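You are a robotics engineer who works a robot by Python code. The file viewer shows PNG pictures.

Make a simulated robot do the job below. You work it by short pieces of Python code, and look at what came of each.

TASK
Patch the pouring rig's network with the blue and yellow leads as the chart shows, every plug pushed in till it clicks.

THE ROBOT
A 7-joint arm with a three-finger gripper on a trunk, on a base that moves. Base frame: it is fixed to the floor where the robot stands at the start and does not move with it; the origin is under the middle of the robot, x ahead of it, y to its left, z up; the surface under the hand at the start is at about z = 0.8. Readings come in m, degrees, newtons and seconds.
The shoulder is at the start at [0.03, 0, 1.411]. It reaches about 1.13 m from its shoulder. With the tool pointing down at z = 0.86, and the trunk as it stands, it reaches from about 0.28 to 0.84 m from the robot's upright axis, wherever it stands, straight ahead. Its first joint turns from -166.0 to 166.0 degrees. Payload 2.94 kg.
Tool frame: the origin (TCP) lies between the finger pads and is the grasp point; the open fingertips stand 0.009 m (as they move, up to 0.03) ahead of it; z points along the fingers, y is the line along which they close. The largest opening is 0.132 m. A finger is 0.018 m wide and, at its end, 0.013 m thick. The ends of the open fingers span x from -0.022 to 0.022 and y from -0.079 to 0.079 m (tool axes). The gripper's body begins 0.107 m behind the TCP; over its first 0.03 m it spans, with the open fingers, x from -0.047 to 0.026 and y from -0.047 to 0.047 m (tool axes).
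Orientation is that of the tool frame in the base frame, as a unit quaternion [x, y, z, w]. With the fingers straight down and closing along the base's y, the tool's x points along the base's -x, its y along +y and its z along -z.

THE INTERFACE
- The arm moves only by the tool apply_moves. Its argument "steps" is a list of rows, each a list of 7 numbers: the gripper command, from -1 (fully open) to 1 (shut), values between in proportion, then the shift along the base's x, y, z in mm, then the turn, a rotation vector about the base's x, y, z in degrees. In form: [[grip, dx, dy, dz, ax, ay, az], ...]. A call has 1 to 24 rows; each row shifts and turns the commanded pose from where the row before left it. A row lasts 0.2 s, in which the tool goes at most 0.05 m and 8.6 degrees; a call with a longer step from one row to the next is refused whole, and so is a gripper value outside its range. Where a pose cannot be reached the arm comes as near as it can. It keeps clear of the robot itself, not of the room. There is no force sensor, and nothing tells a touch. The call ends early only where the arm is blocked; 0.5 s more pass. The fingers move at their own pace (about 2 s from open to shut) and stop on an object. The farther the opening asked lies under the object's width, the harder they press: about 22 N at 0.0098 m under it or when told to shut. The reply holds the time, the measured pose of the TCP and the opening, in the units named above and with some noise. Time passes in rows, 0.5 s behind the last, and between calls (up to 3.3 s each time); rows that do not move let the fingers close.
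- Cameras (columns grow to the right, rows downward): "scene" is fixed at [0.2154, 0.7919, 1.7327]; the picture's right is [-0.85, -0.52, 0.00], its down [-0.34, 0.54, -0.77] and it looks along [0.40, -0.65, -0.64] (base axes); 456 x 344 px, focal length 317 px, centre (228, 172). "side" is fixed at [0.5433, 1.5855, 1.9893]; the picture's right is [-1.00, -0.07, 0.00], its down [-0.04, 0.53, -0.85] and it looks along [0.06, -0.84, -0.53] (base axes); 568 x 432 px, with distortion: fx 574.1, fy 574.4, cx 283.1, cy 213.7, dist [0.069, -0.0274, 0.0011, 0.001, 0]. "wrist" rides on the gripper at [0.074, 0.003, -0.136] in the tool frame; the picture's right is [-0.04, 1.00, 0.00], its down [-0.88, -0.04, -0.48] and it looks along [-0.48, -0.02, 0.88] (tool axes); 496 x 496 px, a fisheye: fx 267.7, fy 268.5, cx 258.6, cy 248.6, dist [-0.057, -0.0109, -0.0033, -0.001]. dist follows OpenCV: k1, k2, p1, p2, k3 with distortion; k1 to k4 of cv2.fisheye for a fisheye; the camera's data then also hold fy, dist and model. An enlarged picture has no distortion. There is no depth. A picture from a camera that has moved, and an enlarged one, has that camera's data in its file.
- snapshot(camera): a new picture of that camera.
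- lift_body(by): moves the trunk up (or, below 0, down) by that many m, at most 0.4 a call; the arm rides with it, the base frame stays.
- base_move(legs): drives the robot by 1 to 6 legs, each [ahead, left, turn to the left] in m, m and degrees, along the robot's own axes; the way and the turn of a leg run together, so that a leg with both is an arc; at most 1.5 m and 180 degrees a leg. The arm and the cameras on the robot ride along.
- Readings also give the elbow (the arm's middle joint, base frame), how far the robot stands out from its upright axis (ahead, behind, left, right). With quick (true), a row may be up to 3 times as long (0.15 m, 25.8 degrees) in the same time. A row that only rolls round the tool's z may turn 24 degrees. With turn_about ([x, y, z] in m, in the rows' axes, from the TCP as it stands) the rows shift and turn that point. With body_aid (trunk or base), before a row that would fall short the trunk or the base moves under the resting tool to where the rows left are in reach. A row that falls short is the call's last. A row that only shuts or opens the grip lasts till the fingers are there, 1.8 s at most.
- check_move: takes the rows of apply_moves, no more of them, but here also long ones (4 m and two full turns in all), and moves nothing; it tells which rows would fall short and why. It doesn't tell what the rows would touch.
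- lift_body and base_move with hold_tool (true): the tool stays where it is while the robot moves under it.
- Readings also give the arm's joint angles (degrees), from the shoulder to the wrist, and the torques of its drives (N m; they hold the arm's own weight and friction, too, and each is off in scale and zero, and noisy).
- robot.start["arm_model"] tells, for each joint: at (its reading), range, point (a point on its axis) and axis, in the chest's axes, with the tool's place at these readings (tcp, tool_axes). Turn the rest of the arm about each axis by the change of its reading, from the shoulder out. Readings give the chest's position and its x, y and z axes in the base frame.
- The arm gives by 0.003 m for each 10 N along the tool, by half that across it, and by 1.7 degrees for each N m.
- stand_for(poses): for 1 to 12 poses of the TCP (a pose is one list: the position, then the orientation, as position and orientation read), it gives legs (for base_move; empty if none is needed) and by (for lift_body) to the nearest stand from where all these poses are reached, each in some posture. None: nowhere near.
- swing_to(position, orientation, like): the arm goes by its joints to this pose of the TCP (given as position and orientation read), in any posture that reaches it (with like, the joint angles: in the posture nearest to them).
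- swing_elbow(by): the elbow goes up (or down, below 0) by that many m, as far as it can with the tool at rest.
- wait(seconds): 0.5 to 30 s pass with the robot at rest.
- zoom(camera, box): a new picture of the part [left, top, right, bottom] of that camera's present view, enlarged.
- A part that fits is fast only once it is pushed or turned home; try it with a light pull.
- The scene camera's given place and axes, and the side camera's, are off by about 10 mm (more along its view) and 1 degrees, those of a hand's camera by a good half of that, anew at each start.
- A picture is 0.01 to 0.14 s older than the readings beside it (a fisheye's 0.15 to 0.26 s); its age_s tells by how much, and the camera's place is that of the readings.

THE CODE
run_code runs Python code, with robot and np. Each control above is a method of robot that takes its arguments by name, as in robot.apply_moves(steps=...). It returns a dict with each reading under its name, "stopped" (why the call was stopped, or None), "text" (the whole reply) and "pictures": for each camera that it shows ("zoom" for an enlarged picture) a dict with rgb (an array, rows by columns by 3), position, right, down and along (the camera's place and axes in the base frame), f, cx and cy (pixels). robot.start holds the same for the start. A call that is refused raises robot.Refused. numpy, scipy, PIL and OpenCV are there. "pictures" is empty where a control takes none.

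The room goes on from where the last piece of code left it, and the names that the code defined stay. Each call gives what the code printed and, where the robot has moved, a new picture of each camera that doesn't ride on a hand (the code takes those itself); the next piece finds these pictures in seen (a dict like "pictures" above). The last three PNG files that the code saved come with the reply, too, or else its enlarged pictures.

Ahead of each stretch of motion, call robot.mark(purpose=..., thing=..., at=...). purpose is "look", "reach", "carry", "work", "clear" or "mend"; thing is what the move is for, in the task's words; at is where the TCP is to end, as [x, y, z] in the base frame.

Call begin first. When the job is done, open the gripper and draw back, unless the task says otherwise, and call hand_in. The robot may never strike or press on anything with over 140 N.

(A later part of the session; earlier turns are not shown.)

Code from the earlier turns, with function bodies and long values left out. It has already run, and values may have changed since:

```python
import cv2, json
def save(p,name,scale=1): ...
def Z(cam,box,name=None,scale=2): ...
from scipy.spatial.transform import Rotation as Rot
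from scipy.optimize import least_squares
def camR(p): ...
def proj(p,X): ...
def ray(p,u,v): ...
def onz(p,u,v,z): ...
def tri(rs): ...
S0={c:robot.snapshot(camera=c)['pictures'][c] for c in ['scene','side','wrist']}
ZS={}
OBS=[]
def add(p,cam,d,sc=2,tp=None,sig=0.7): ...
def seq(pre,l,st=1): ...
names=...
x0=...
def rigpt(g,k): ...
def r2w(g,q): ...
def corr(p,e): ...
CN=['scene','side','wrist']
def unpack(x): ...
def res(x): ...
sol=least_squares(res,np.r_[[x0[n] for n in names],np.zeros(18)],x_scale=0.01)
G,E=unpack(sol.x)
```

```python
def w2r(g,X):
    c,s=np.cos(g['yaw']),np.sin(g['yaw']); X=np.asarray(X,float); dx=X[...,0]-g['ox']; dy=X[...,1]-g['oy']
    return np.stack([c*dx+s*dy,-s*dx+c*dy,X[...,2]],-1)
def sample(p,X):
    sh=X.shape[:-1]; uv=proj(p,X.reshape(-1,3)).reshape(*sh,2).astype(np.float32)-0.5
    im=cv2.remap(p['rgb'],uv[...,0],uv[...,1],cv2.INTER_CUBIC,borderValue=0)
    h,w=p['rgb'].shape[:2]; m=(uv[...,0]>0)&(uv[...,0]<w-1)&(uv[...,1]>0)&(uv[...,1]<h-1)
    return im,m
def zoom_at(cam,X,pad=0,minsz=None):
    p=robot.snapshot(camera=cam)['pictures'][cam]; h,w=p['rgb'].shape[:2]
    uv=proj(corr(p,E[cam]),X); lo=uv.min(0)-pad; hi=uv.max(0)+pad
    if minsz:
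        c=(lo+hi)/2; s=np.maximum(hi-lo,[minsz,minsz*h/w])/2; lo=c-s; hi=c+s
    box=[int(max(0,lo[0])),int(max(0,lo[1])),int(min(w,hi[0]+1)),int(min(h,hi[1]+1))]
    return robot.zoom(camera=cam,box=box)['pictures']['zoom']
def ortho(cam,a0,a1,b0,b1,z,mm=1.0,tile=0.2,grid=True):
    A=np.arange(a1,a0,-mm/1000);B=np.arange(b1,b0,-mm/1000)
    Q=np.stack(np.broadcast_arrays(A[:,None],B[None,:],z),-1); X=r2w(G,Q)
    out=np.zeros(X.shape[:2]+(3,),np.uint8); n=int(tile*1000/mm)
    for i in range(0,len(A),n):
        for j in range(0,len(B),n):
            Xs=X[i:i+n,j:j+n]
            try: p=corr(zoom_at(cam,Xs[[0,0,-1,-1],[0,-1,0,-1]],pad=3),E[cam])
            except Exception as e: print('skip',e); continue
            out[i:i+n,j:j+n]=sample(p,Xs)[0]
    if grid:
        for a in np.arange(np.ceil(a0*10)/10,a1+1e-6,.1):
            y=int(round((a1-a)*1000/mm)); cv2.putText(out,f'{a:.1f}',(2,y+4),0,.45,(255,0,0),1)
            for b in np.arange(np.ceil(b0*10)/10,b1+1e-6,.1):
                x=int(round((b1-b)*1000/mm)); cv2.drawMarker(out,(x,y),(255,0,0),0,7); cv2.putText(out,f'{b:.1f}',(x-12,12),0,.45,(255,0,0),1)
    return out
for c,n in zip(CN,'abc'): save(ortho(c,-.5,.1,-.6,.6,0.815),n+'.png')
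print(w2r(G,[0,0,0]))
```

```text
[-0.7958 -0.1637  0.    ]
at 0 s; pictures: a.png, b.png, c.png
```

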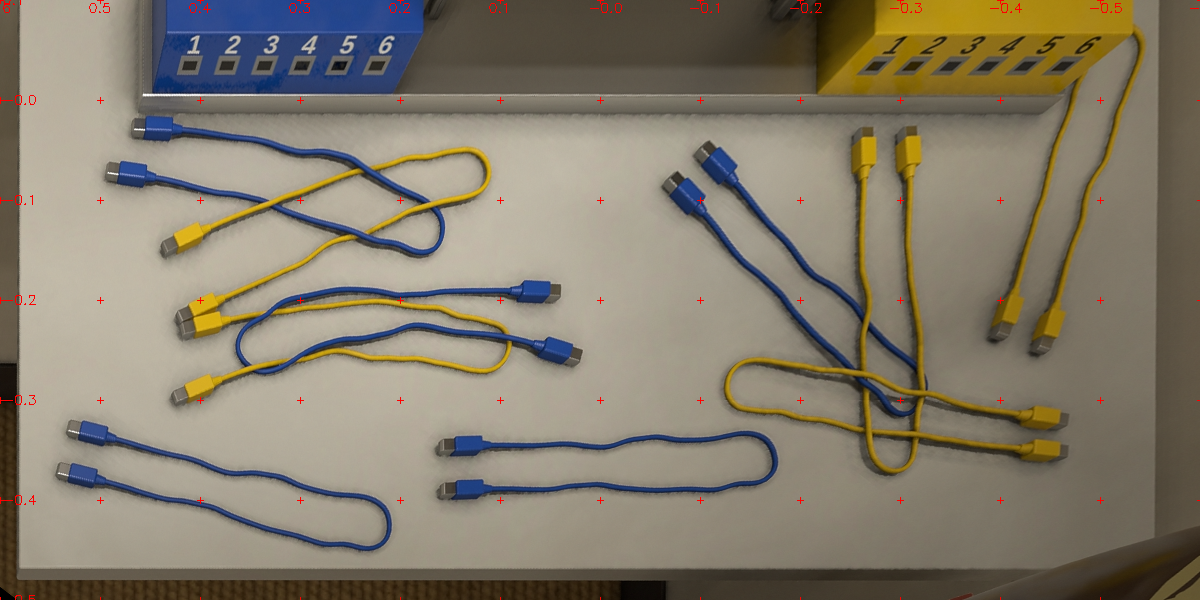

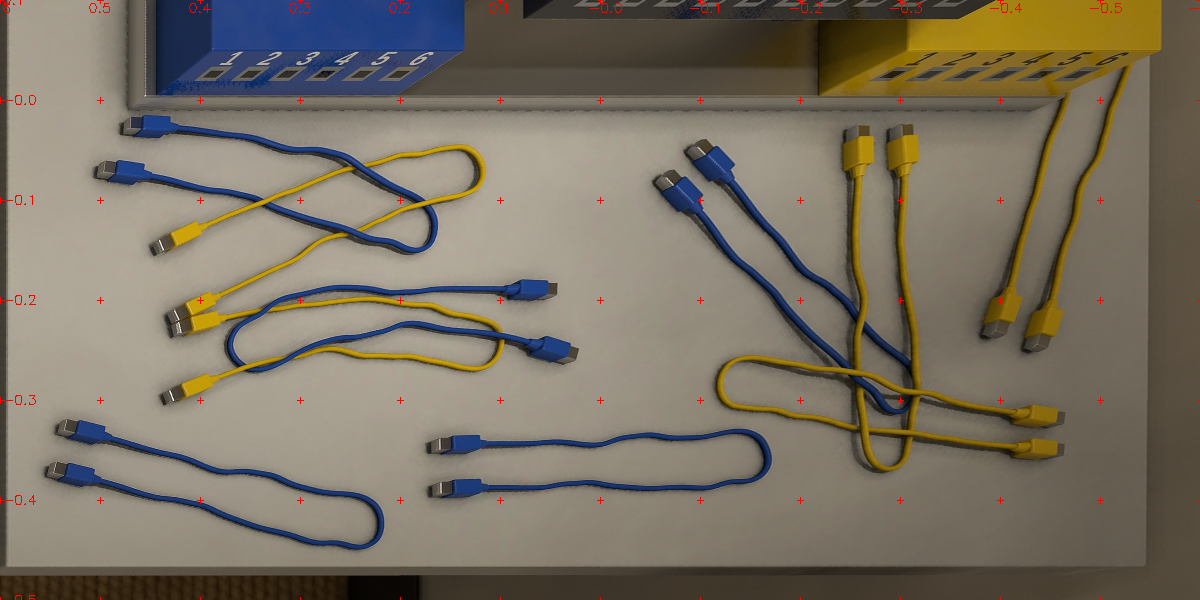

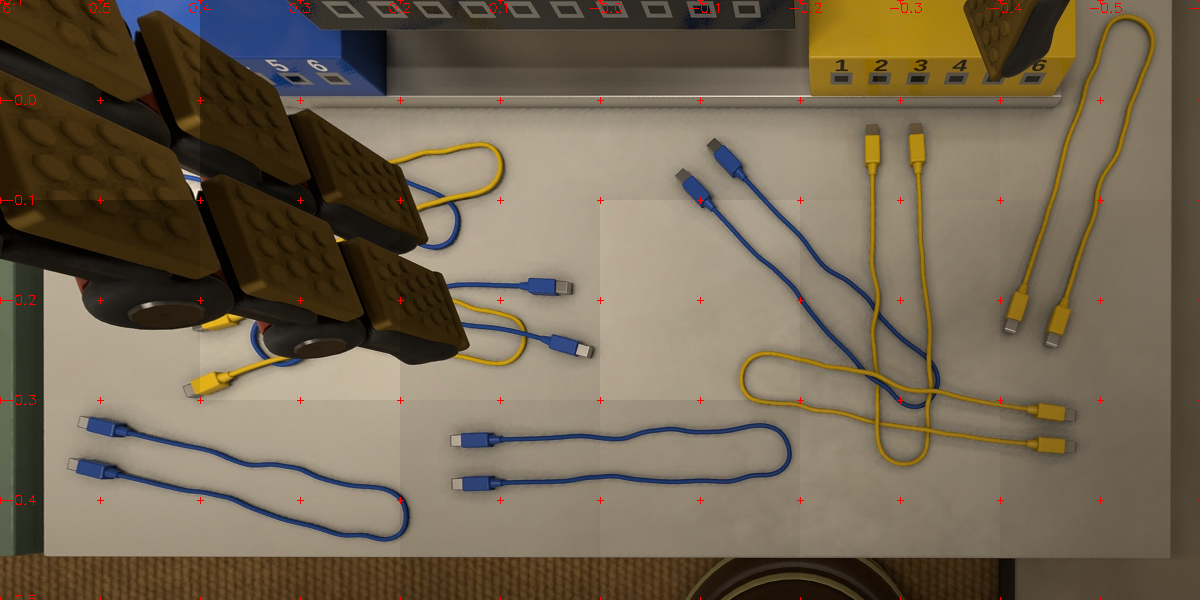

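```python
ZS['si_g']=Z('side',[300,10,440,125],'a.png');ZS['sc_g']=Z('scene',[280,0,400,95],'b.png');ZS['w_g']=Z('wrist',[330,190,496,400],'c.png')
st=robot.start
def T_of(r): return np.array(r['position'],float),Rot.from_quat(r['orientation']).as_matrix()
p0,R0=T_of(st)
for k,c in [('si_g','side'),('sc_g','scene'),('w_g','wrist')]:
    print(k,2*proj(corr(ZS[k],E[c]),p0+np.array([[0,0,0],[0,0,-.107],[-.047,0,-.107],[.026,0,-.107],[0.074,0.003,-.136],[0,-.079,.009],[.022,.079,.009],[-.022,.079,.009]])@R0.T).round(1))
```

```text
si_g [[473.6 723.2]
 [490.4 479.6]
 [377.2 477. ]
 [553.  481. ]
 [676.  417. ]
 [466.6 677.8]
 [531.6 814.2]
 [425.2 811.4]]
sc_g [[378.4 538.8]
 [431.4 291.8]
 [321.8 272.8]
 [494.  302.8]
 [631.  250.6]
 [426.6 498. ]
 [366.6 636.4]
 [266.6 612.6]]
w_g [[144.  137.2]
 [147.4 473.2]
 [155.2 582.4]
 [139.8 368. ]
 [-48.4 533. ]
 [-48.4 134. ]
 [351.8  66.6]
 [330.2 166. ]]
at 0 s; pictures: a.png, b.png, c.png
```

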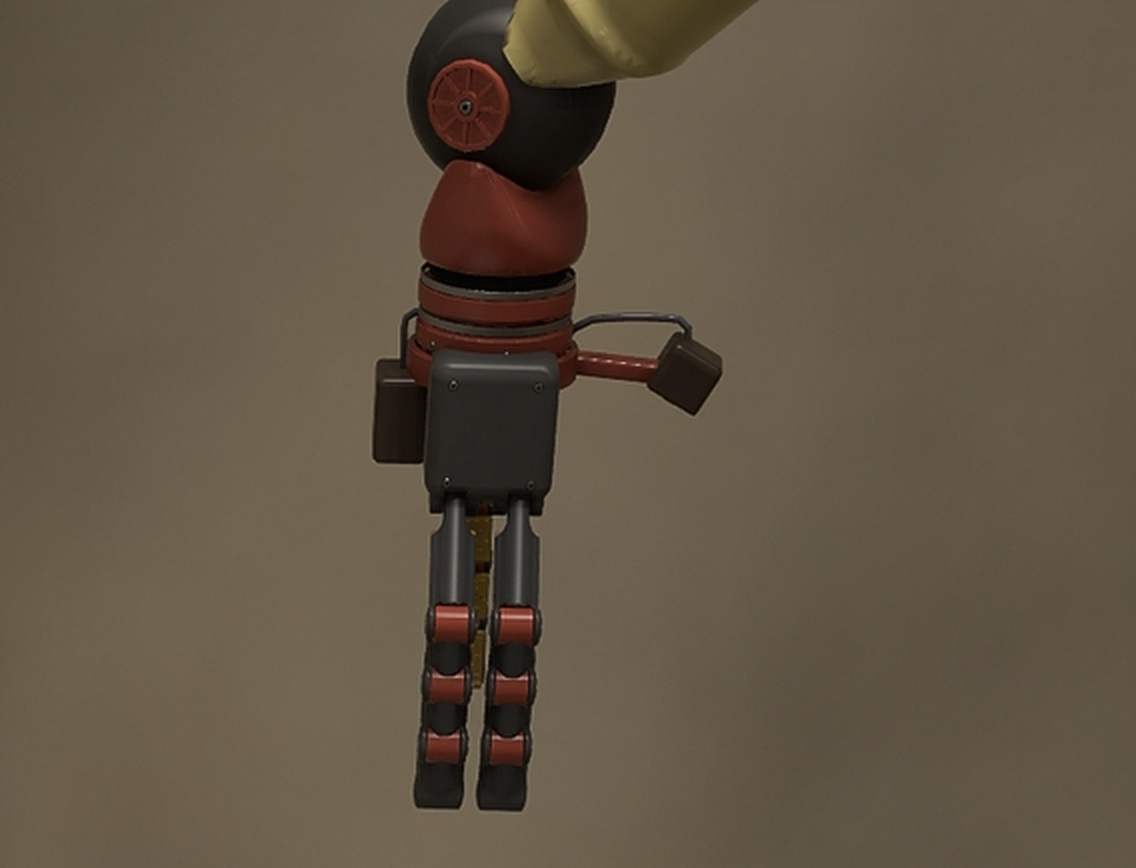

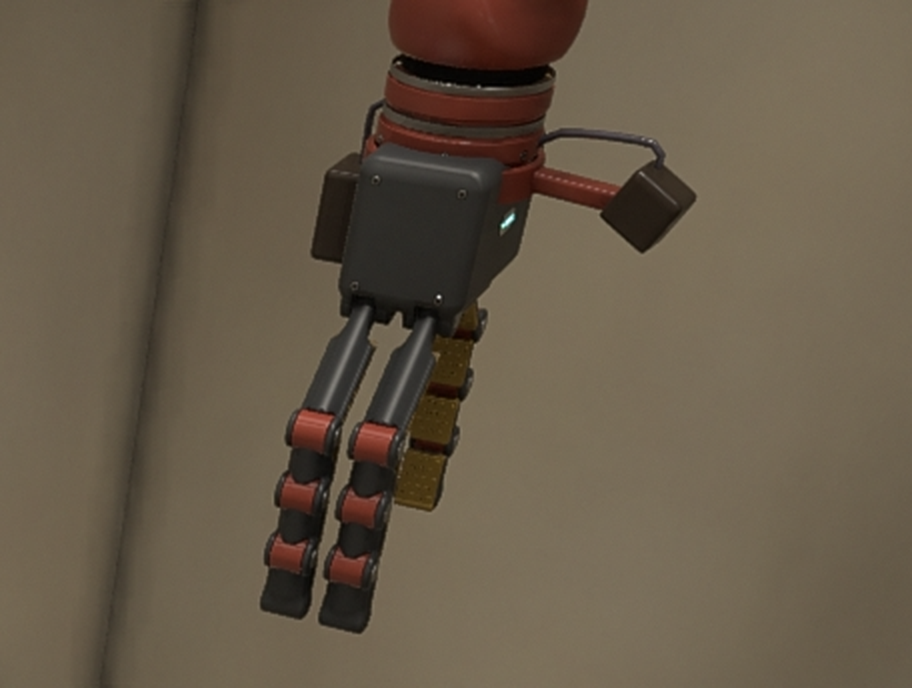

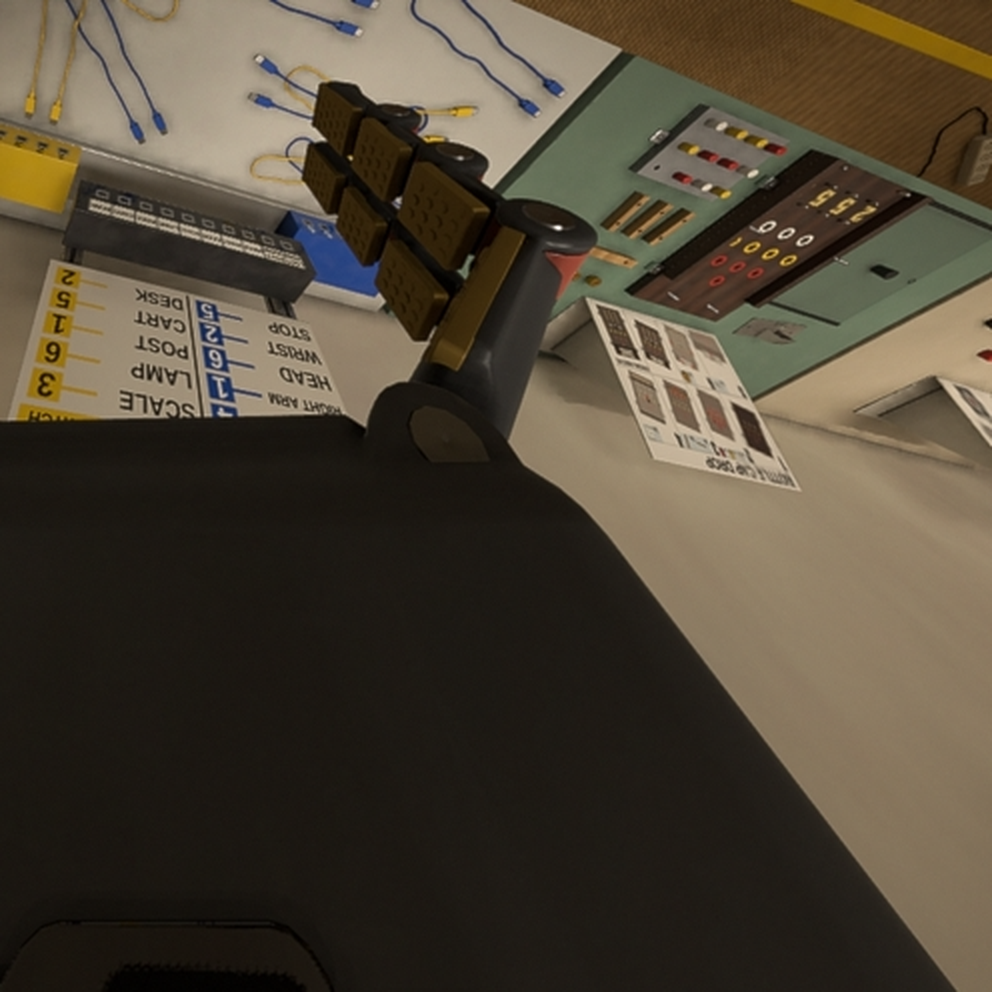

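```python
def box3(c,h): return np.array([[c[0]+i*h,c[1]+j*h,c[2]] for i in(-1,1) for j in(-1,1)])
c=r2w(G,[-.365,.135,.81])
for cam,n in zip(CN,'abc'):
    ZS['L6'+cam]=zoom_at(cam,box3(c,.04)); save(ZS['L6'+cam],n+'.png',2)
```

```text
at 0 s; pictures: a.png, b.png, c.png
```

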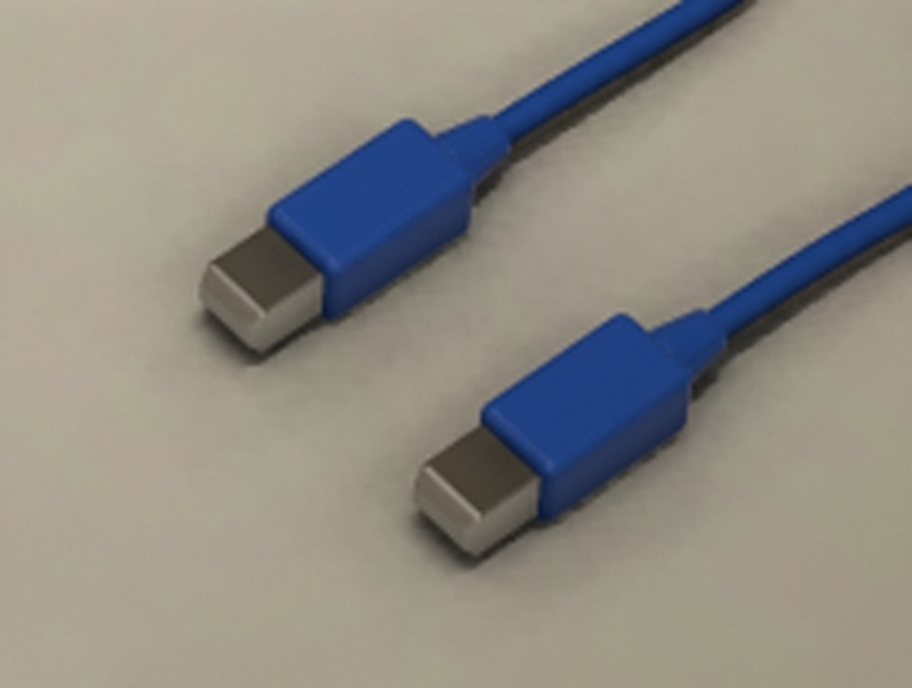

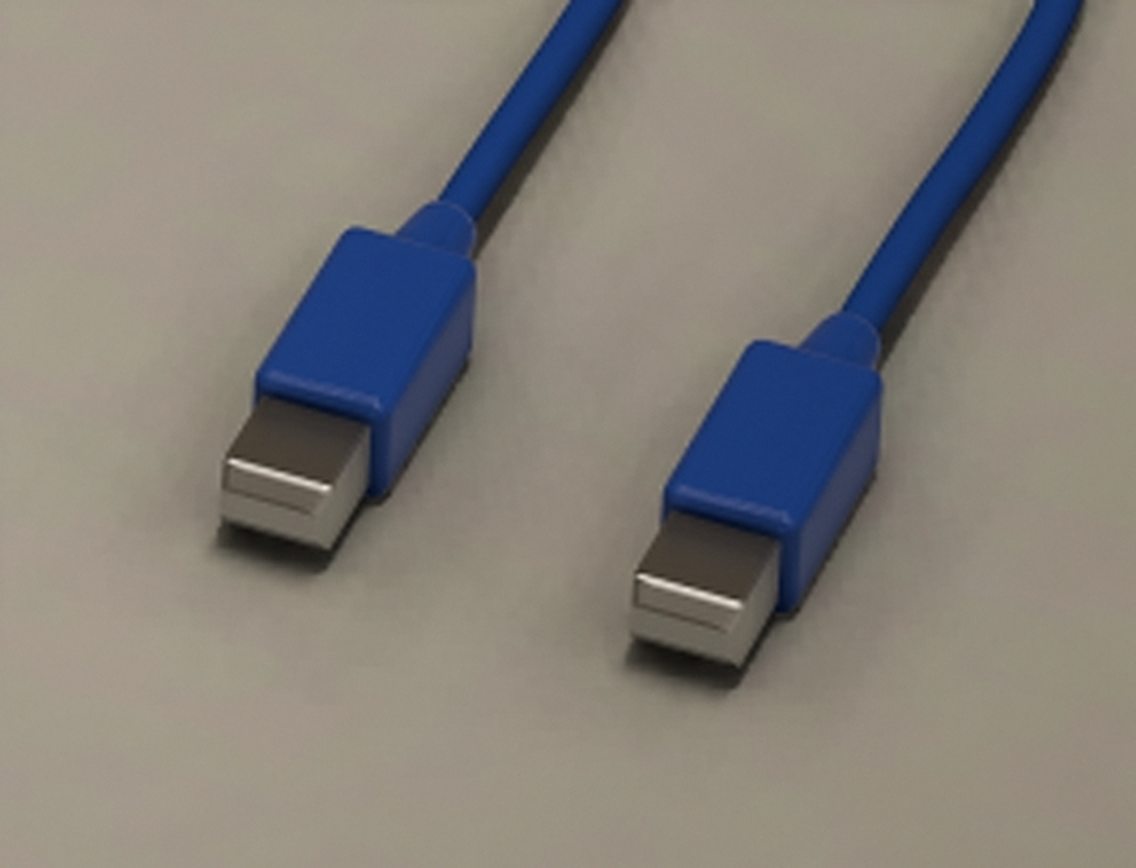

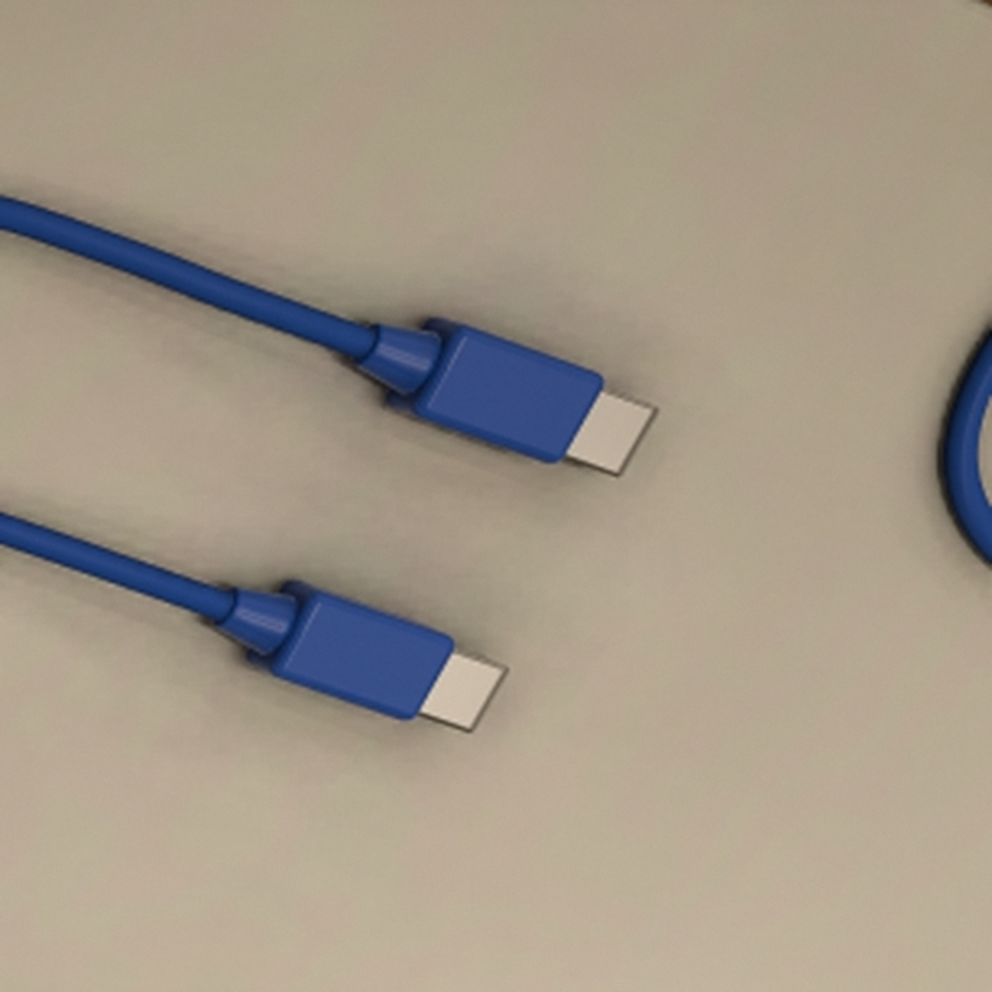

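```python
from scipy.spatial import ConvexHull
PD=dict(L=.026,W=.015,H=.013,Lb=.011,r1=.005,r2=.0036,Lm=.014,w=.012,h=.010)
def rbox(x0,x1,W,H,r):
    P=[]
    dirs=np.array([[1,0,0],[0,1,0],[0,0,1],[.707,.707,0],[.707,0,.707],[0,.707,.707],[.577,.577,.577]])
    for sx,x in((-1,x0),(1,x1)):
        for sy in(-1,1):
            for sz in(-1,1):
                s=np.array([sx,sy,sz]); c=np.array([x,sy*W/2,sz*H/2])-s*r
                P.append(c+dirs*s*r)
    return np.vstack(P)
def ring(x,r,n=16):
    t=np.arange(n)*2*np.pi/n; return np.c_[np.full(n,x),r*np.cos(t),r*np.sin(t)]
def plug_parts(D):
    body=rbox(-D['L'],0,D['W'],D['H'],.0014)
    boot=np.vstack([ring(-D['L'],D['r1']),ring(-D['L']-D['Lb'],D['r2'])])
    met=np.array([[x,sy*(D['w']/2-k),sz*(D['h']/2-k)] for x,k in((0,0),(D['Lm']-.002,0),(D['Lm'],.0015)) for sy in(-1,1) for sz in(-1,1)])
    cab=np.vstack([ring(-D['L']-D['Lb'],.0023),ring(-D['L']-D['Lb']-.006,.0023)])
    return body,boot,met,cab
def sdf(uv,P):
    eq=ConvexHull(uv).equations; return (P@eq[:,:2].T+eq[:,2]).max(1)
def colmask(rgb,col):
    a=rgb.astype(float)+2; R,Gc,B=a[...,0],a[...,1],a[...,2]
    if col=='b': return np.clip(((B-R)/(B+R)+0.02)/0.42,0,1)
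    return np.clip(((R-B)/(B+R)-0.26)/0.42,0,1)
def plug_render(p,pos,R,P,D=None,s=1.0):
    D=D or PD; parts=[proj(p,pos+q@R.T) for q in plug_parts(D)]
    sd=[sdf(u,P) for u in parts]
    d=np.minimum(np.minimum(sd[0],sd[1]),sd[3])
    if (R.T@(np.array(p['position'])-pos))[0]>0: d=np.maximum(d,-sd[2])
    return 1/(1+np.exp(np.clip(d/s,-30,30))),d
def plug_pixels(p,pos,R,col,marg,step=1,excl=None):
    parts=plug_parts(PD); uv=proj(p,pos+np.vstack(parts[:2])@R.T); h,w=p['rgb'].shape[:2]
    ppm=p['f']/((pos-np.array(p['position']))@camR(p)[:,2])*1e-3; m=marg*ppm
    lo=np.maximum(uv.min(0)-m,0).astype(int); hi=np.minimum(uv.max(0)+m,[w-1,h-1]).astype(int)
    U,V=np.meshgrid(np.arange(lo[0],hi[0],step),np.arange(lo[1],hi[1],step)); P=np.c_[U.ravel(),V.ravel()]
    if len(P)==0: return P+.5,np.zeros(0),ppm
    _,d=plug_render(p,pos,R,P+.5)
    keep=(np.abs(d)<m)&(np.minimum(sdf(proj(p,pos+parts[0]@R.T),P+.5),sdf(proj(p,pos+parts[1]@R.T),P+.5))<m)
    if excl is not None: keep&=~excl(p,P+.5)
    P=P[keep]; M=colmask(p['rgb'],col)[P[:,1],P[:,0]]
    return P+.5,M,ppm
def Rz(a): return Rot.from_euler('z',a).as_matrix()
def fit_flat(pics,x,col,z=None,margs=(10,5,2.5),free='xyw',excl=None):
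    # x=[x,y,z,yaw,pitch,roll]
    x=np.array(x,float); idx=['xyzwpr'.index(c) for c in free]
    def pose(x): return x[:3],Rot.from_euler('ZYX',x[3:6]).as_matrix()
    for m in margs:
        dat=[(p,)+plug_pixels(p,*pose(x),col,m,2 if m>3 else 1,excl) for p in pics]
        dat=[d for d in dat if len(d[1])>20]
        def f(y):
            xx=x.copy(); xx[idx]=y
            return np.concatenate([(plug_render(p,*pose(xx),P,s=max(.7,ppm*m*.08))[0]-M) for p,P,M,ppm in dat])
        sc=np.array([.001,.001,.001,.05,.05,.05])[idx]
        s=least_squares(lambda y:f(x[idx]+y*sc),np.zeros(len(idx)),diff_step=None,loss='soft_l1',f_scale=.3,max_nfev=25,jac='2-point')
        x[idx]=x[idx]+s.x*sc
    return x,np.sqrt(np.mean(s.fun**2))
def PR(x): return np.array(x[:3]),Rot.from_euler('ZYX',x[3:6]).as_matrix()
def draw_plug(im,p,pos,R,sc=2,colr=(255,0,0)):
    for q in plug_parts(PD)[:3]:
        uv=proj(p,pos+q@R.T); hv=uv[ConvexHull(uv).vertices]
        cv2.polylines(im,[np.round((hv*sc-.5)*16).astype(np.int32)],True,colr,1,cv2.LINE_AA,4)
    return im
def up(p,sc=2): return cv2.resize(p['rgb'],None,fx=sc,fy=sc,interpolation=cv2.INTER_CUBIC)
fits=[]
for cam in CN:
    p=corr(ZS['L6'+cam],E[cam])
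    for a in (-.345,-.389):
        x=np.r_[r2w(G,[a+(.005 if cam=='wrist' else 0),.137 if cam=='wrist' else .147,.81]),G['yaw']+np.pi/2,0,0]
        x,e=fit_flat([p],x,'b'); print(cam,w2r(G,x[:3]),np.degrees(x[3]-G['yaw']),e); fits.append((p,x))
dn=list(PD)[:6]+['w','h']
dat=[(p,x)+plug_pixels(p,*PR(x),'b',2.5) for p,x in fits]
def f(y):
    D=dict(PD); D.update({k:PD[k]+y[i]*1e-3 for i,k in enumerate(dn)}); r=[]
    for j,(p,x,P,M,ppm) in enumerate(dat):
        xx=x.copy(); xx[[0,1,3]]+=y[8+3*j:11+3*j]*[1e-3,1e-3,.05]
        r.append(plug_render(p,*PR(xx),P,D,s=.9)[0]-M)
    return np.concatenate(r)
s=least_squares(f,np.zeros(26),max_nfev=15); PD.update({k:PD[k]+s.x[i]*1e-3 for i,k in enumerate(dn)}); print({k:round(v*1e3,2) for k,v in PD.items()})
for i,n in enumerate('abc'):
    im=up(fits[2*i][0])
    for j in (2*i,2*i+1):
        p,x=fits[j]; x,e=fit_flat([p],x,'b',margs=(2.5,)); draw_plug(im,p,*PR(x))
    save(im,n+'.png')
```

```text
scene [-0.3431  0.1457  0.81  ] 91.74662489152279 0.17376203362272286
scene [-0.3869  0.1446  0.81  ] 91.77208642141635 0.17331619843039744
side [-0.3425  0.1488  0.81  ] 91.72383575297361 0.19939557546211184
side [-0.3864  0.1477  0.81  ] 91.66063694194747 0.20847458551363332
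wrist [-0.3396  0.1392  0.81  ] 91.22396849501824 0.1699074880443561
wrist [-0.3835  0.1379  0.81  ] 91.72380096374953 0.14267471007046162
{'L': np.float64(27.04), 'W': np.float64(14.3), 'H': np.float64(12.69), 'Lb': np.float64(10.45), 'r1': np.float64(4.86), 'r2': np.float64(3.16), 'Lm': 14.0, 'w': np.float64(11.87), 'h': np.float64(7.12)}
at 0 s; pictures: a.png, b.png, c.png
```

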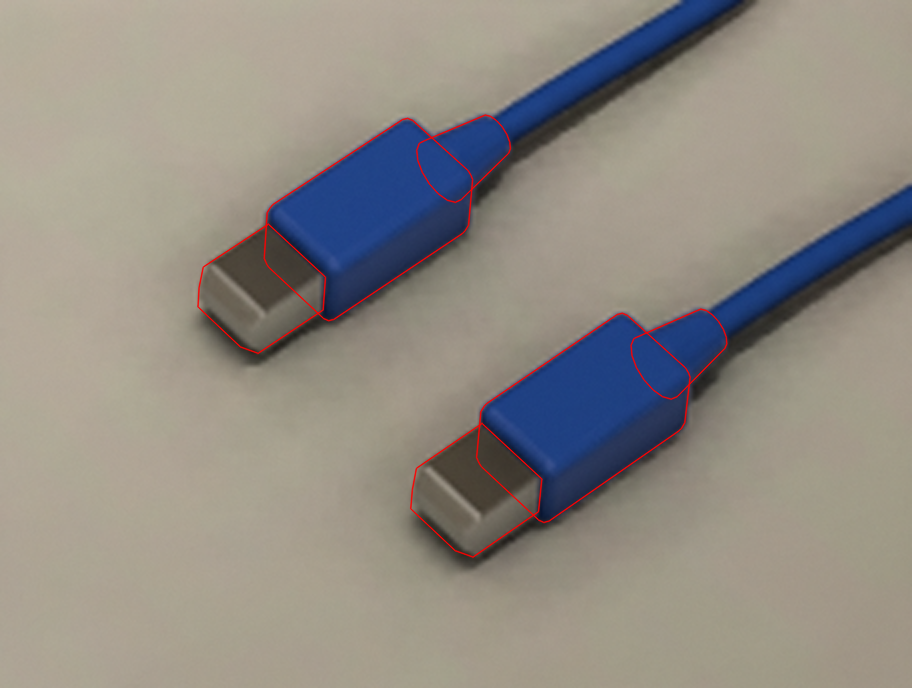

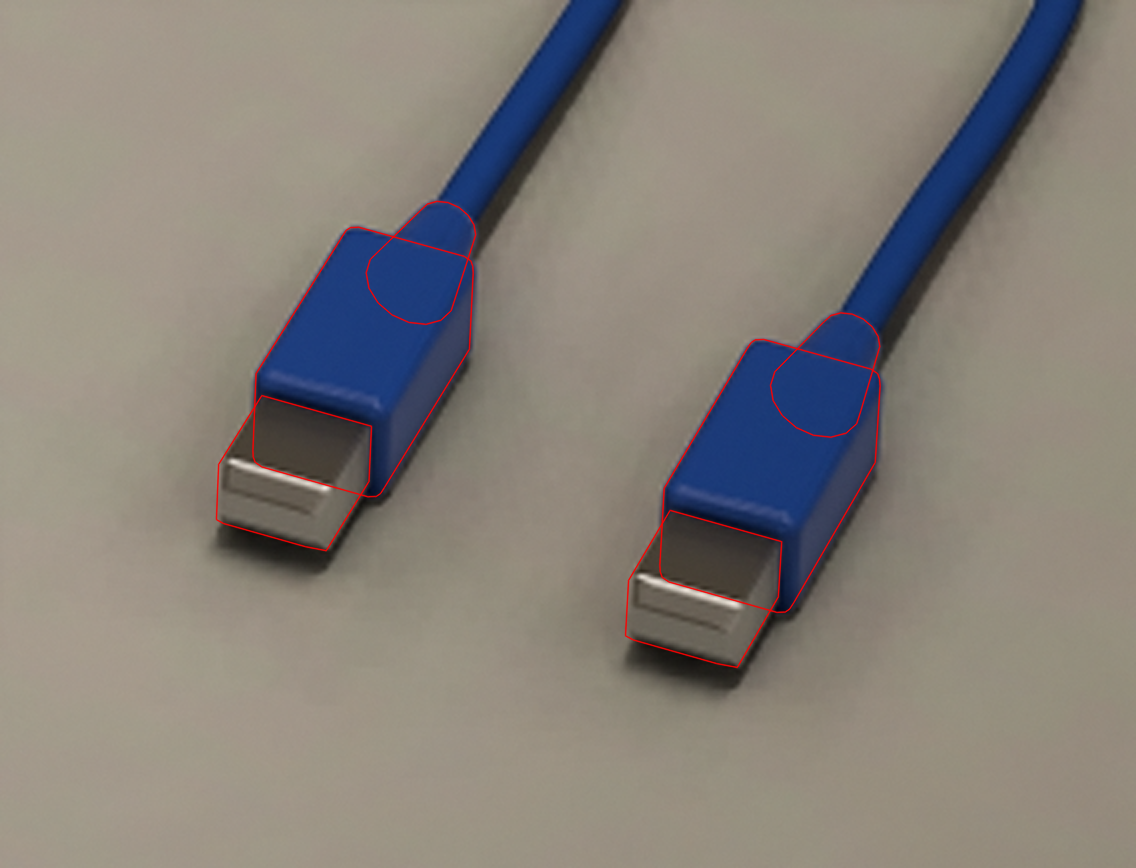

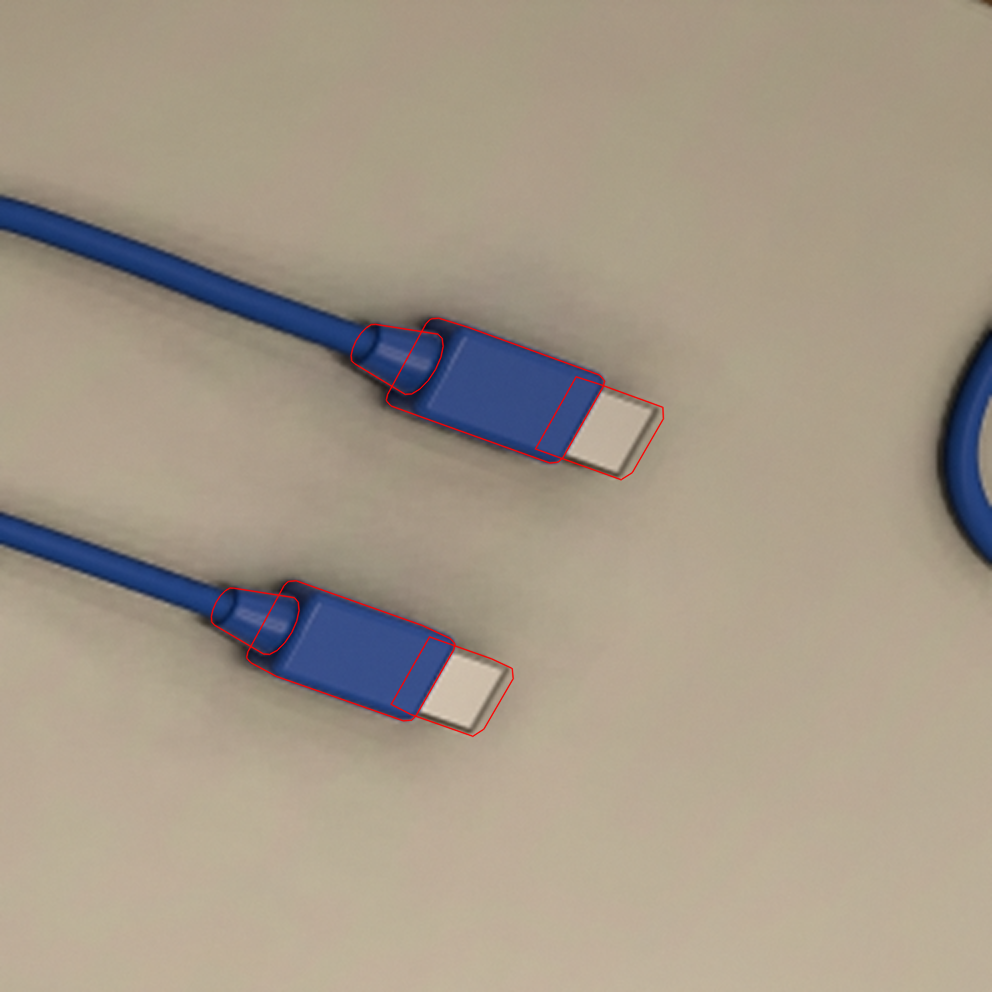

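```python
PD.update(Lm=.013,w=.0117,h=.0075)
# name: colour, a, b of body front, heading in rig frame (deg)
PL={'1a':('b',-.025,.452,90),'1b':('b',-.07,.477,88),'2a':('y',-.141,.421,113),'2b':('y',-.208,.407,112),'3a':('y',-.222,.403,100),'3b':('y',-.288,.411,112),
'4a':('b',-.187,.047,-91),'4b':('b',-.249,.027,-106),'5a':('b',-.326,.516,78),'5b':('b',-.368,.526,78),'6a':('b',-.341,.142,91),'6b':('b',-.385,.141,91),
'7a':('b',-.078,-.083,40),'7b':('b',-.047,-.115,40),'8a':('y',-.037,-.269,0),'8b':('y',-.036,-.313,0),'9a':('y',-.314,-.461,-97),'9b':('y',-.347,-.461,-94),'10a':('y',-.218,-.409,163),'10b':('y',-.232,-.451,163)}
PX={}; POBS=[]
for k,(col,a,b,h) in PL.items():
    x0_=np.r_[r2w(G,[a,b,.805]),G['yaw']+np.radians(h),0,0]; out=[]
    for cam in CN:
        if cam=='wrist' and k in('1a','1b','2a','2b','3a'): continue
        c=x0_[:3]+Rz(x0_[3])@[-.012,0,0]
        pz=zoom_at(cam,box3(c,.035),minsz=60); p=corr(pz,E[cam])
        x,e=fit_flat([p],x0_,col,margs=(6,2.5)); q=w2r(G,x[:3]); out.append(f'{cam} {q[0]:.4f} {q[1]:.4f} {np.degrees(x[3]-G["yaw"]):.1f} e{e:.2f}')
        if k not in('2b','3a'): POBS.append(({a:b for a,b in pz.items() if a!='rgb'},cam,k,proj(p,x[:3]+Rz(x[3])@[-.013,0,0])[0]))
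        PX.setdefault(k,[]).append(x)
    print(k,' | '.join(out))
def face(p,b0,z0,wb=.11,hz=.025,mm=.2):
    B=np.arange(b0+wb,b0-wb,-mm/1e3);Zs=np.arange(z0+hz,z0-hz,-mm/1e3)
    return sample(p,r2w(G,np.stack(np.broadcast_arrays(0*Zs[:,None],B[None,:],Zs[:,None]),-1)))[0]
save(np.vstack([face(corr(ZS['sc_blue'],E['scene']),.33,.849),face(corr(ZS['w_yel'],E['wrist']),-.33,.849),face(corr(ZS['sc_pan'],E['scene']),.07,.939)]),'a.png')
```

```text
1a scene -0.0177 0.4537 86.3 e0.10 | side -0.0182 0.4532 86.7 e0.15
1b scene -0.0630 0.4799 81.3 e0.10 | side -0.0632 0.4794 81.3 e0.08
2a scene -0.1354 0.4230 115.3 e0.11 | side -0.1354 0.4226 114.4 e0.16
2b scene -0.2067 0.4079 115.9 e0.38 | side -0.2061 0.4079 114.8 e0.23
3a scene -0.2193 0.4046 101.3 e0.36 | side -0.2205 0.4042 102.9 e0.30
3b scene -0.2870 0.4123 112.4 e0.11 | side -0.2871 0.4119 111.5 e0.16 | wrist -0.2863 0.4124 111.5 e0.12
4a scene -0.1842 0.0470 -92.2 e0.09 | side -0.1845 0.0468 -92.5 e0.08 | wrist -0.1840 0.0474 -92.2 e0.14
4b scene -0.2473 0.0257 -107.2 e0.09 | side -0.2473 0.0253 -107.2 e0.07 | wrist -0.2467 0.0259 -105.7 e0.10
5a scene -0.3236 0.5191 75.9 e0.09 | side -0.3239 0.5188 75.9 e0.07 | wrist -0.3236 0.5183 77.2 e0.18
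5b scene -0.3665 0.5297 75.9 e0.09 | side -0.3669 0.5296 76.0 e0.08 | wrist -0.3663 0.5289 77.3 e0.20
6a scene -0.3400 0.1425 91.5 e0.09 | side -0.3401 0.1421 91.5 e0.12 | wrist -0.3395 0.1423 91.6 e0.09
6b scene -0.3840 0.1413 91.5 e0.09 | side -0.3842 0.1411 91.6 e0.13 | wrist -0.3836 0.1410 91.7 e0.10
7a scene -0.0770 -0.0859 42.9 e0.12 | side -0.0772 -0.0858 43.3 e0.09 | wrist -0.0767 -0.0854 43.0 e0.10
7b scene -0.0463 -0.1179 42.6 e0.12 | side -0.0464 -0.1178 43.2 e0.09 | wrist -0.0461 -0.1172 43.0 e0.11
8a scene -0.0321 -0.2735 -1.0 e0.16 | side -0.0322 -0.2727 -0.1 e0.14 | wrist -0.0320 -0.2728 0.3 e0.10
8b scene -0.0312 -0.3178 1.9 e0.15 | side -0.0311 -0.3169 3.0 e0.13 | wrist -0.0309 -0.3174 3.0 e0.10
9a scene -0.3133 -0.4648 -98.8 e0.10 | side -0.3129 -0.4644 -99.0 e0.09 | wrist -0.3129 -0.4665 -98.2 e0.08
9b scene -0.3455 -0.4648 -95.1 e0.11 | side -0.3450 -0.4643 -94.9 e0.13 | wrist -0.3453 -0.4665 -94.4 e0.10
10a scene -0.2181 -0.4144 161.8 e0.11 | side -0.2176 -0.4137 161.8 e0.09 | wrist -0.2178 -0.4157 162.2 e0.10
10b scene -0.2320 -0.4561 161.9 e0.11 | side -0.2316 -0.4551 161.9 e0.10 | wrist -0.2316 -0.4574 162.1 e0.10
at 0 s; pictures: a.png
```

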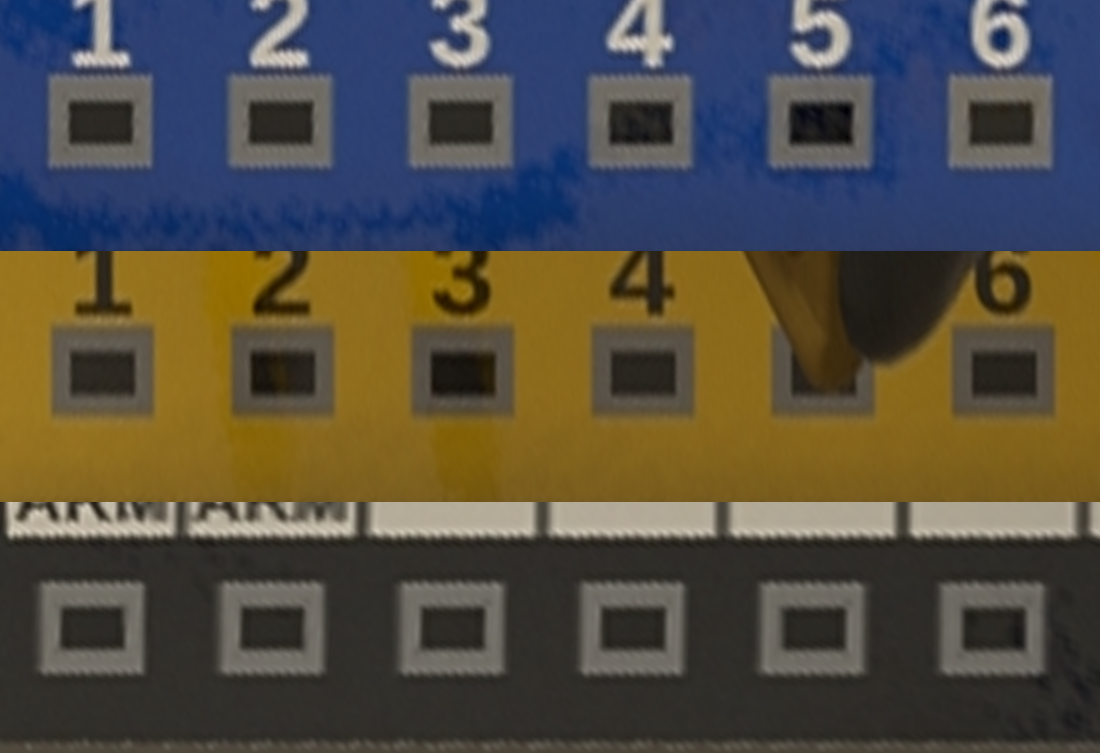

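```python
PX={k:np.mean(v,0) for k,v in PX.items()}
Rdown=Rot.from_quat([0,1,0,0]).as_matrix()
def toolR(psi,tilt): return Rz(psi)@Rot.from_euler('y',-np.radians(tilt)).as_matrix()@Rdown
def quat(R): return Rot.from_matrix(R).as_quat().tolist()
def port(k): return r2w(G,rigpt(G,k))
fa=Rz(G['yaw'])[:,0]; fb=Rz(G['yaw'])[:,1]; ez=np.array([0,0,1.])
poses=[list(port(k)-fa*.024+ez*.025)+quat(toolR(G['yaw'],6)) for k in['B1','Y6','P1','P10']]
for k in ['1b','5b','9b','10b','6b','9a','2a']:
    x=PX[k]; poses.append(list(x[:3]+Rz(x[3])@[-.024,0,.025])+quat(toolR(x[3],6)))
poses=[[float(v) for v in p] for p in poses]
r=robot.stand_for(poses=poses); print(r)
save(zoom_at('scene',box3(r2w(G,[-.17,.25,.805]),.15)),'a.png',2.4)
save(zoom_at('side',box3(r2w(G,[-.23,.23,.805]),.13)),'b.png',2)
save(zoom_at('wrist',box3(r2w(G,[-.3,-.29,.805]),.08)),'c.png',2)
```

```text
{'stopped': None, 'text': 'legs: [[0.225, 0.075, 0.0]]\nby: -0.1', 'legs': [[0.225, 0.075, 0.0]], 'by': -0.1, 'pictures': {}}
at 0 s; pictures: scene, side, a.png, b.png, c.png
```

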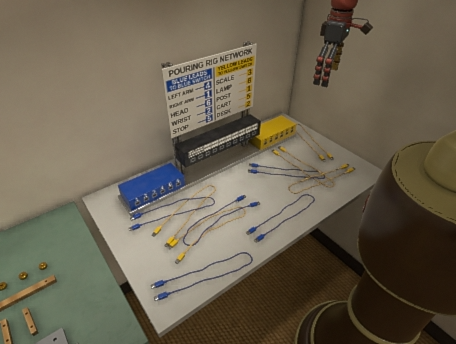

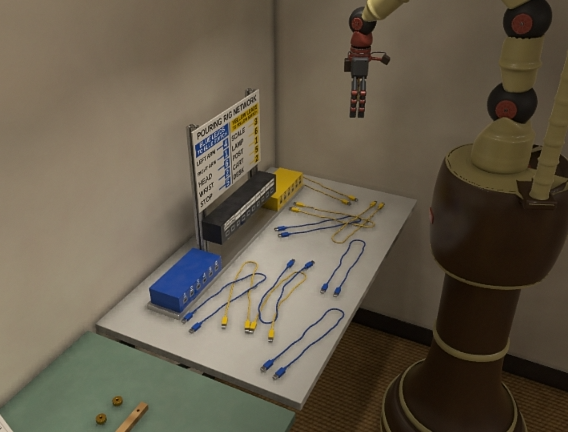

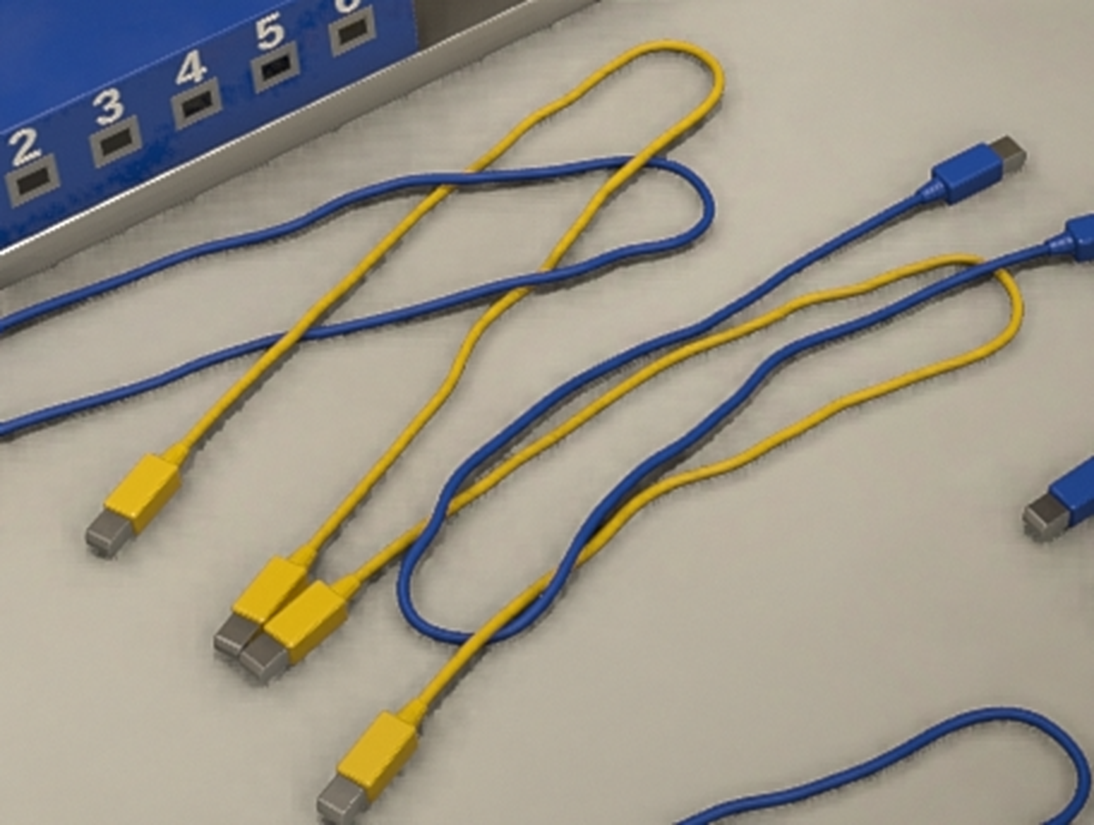

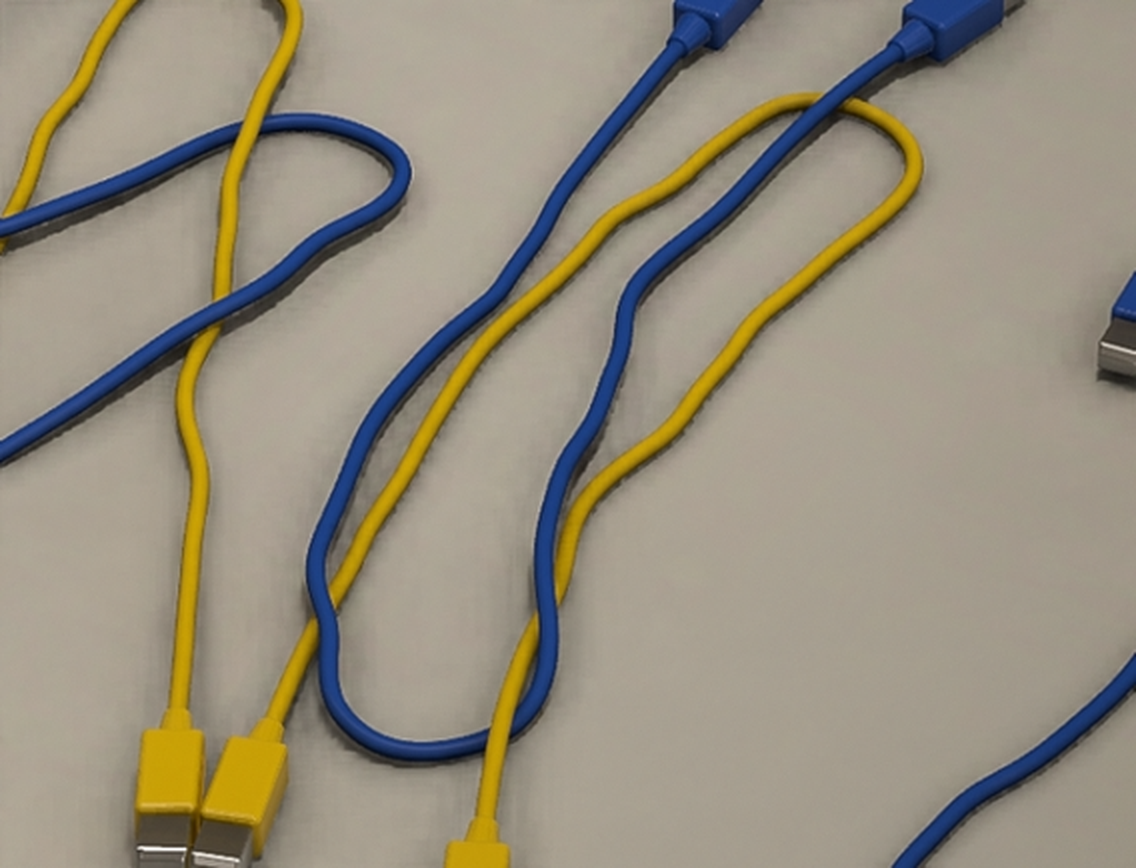

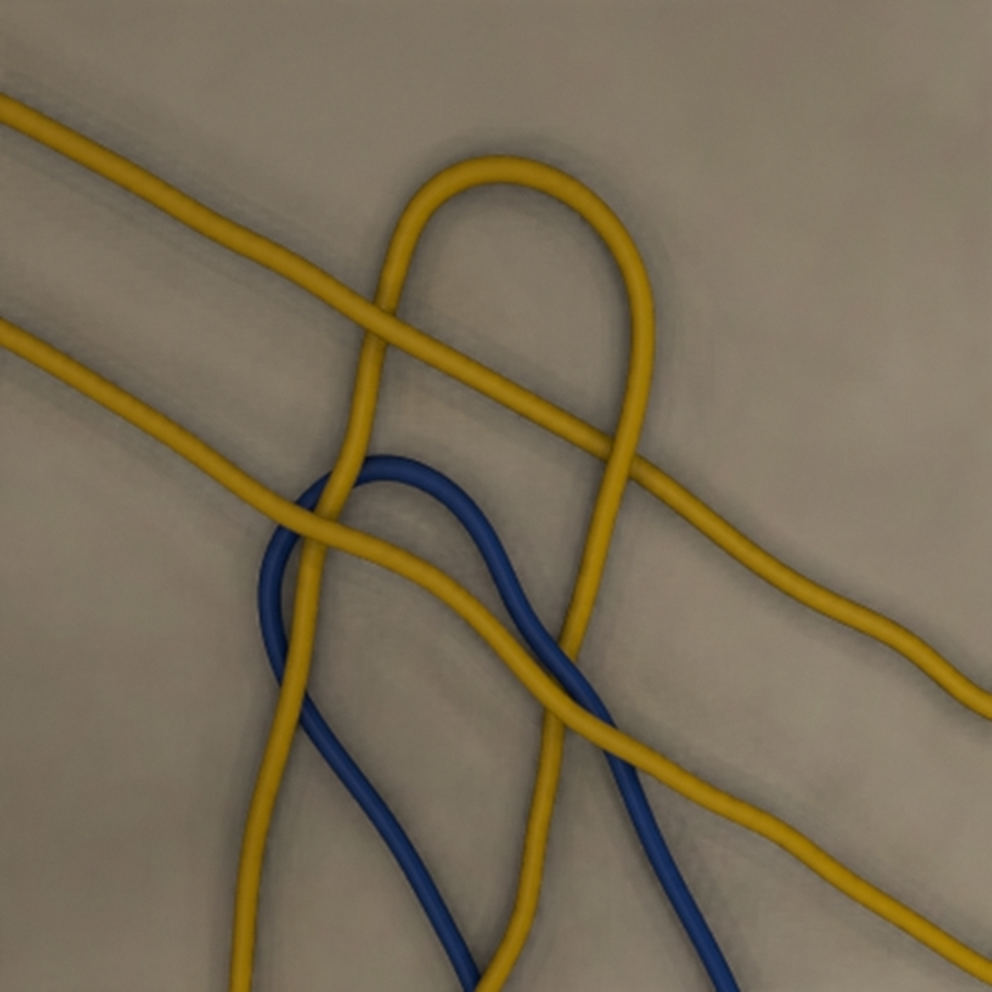

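```python
LOG=[]
def show(r):
    print('t',r['clock'],'pos',r['position'],'rig',w2r(G,r['position']).round(4),'q',r['orientation'],'open',r['opening'],'stop',r['stopped']); print('  j',r['joint angles'],'tq',r['joint torques'])
tgt=r2w(G,[-.74,0,0]); print(tgt)
robot.mark(purpose='reach',thing='blue lead',at=[0.56,-0.085,1.157])
r=robot.base_move(legs=[[float(tgt[0]),float(tgt[1]),0]]); print(r['text']); LOG.append(r)
```

```text
[0.1119 0.1318 0.    ]
clock: 2.2
position: [0.5616, -0.0822, 1.3062]
orientation: [-0.002, 1.0, 0.0, -0.002]
opening: 0.132
joint angles: [27.5, 2.3, 20.5, 109.5, 0.0, 47.7, -27.6]
joint torques: [-0.01, -17.53, -26.68, -13.01, 0.16, 0.26, -0.11]
elbow: [0.2607, 0.0706, 1.8257]
trunk travel left (down, up): [-0.475, 0.065]
robot x, y, heading: [0.1096, 0.1333, 0.1]
stands out: [0.516, 0.282, 0.274, 0.304]
chest position: [0.119, 0.1327, 1.4099]
chest axes: [[1.0, 0.0027, -0.004], [-0.0027, 1.0, 0.0], [0.004, 0.0, 1.0]]
at 2 s; pictures: scene, side
```

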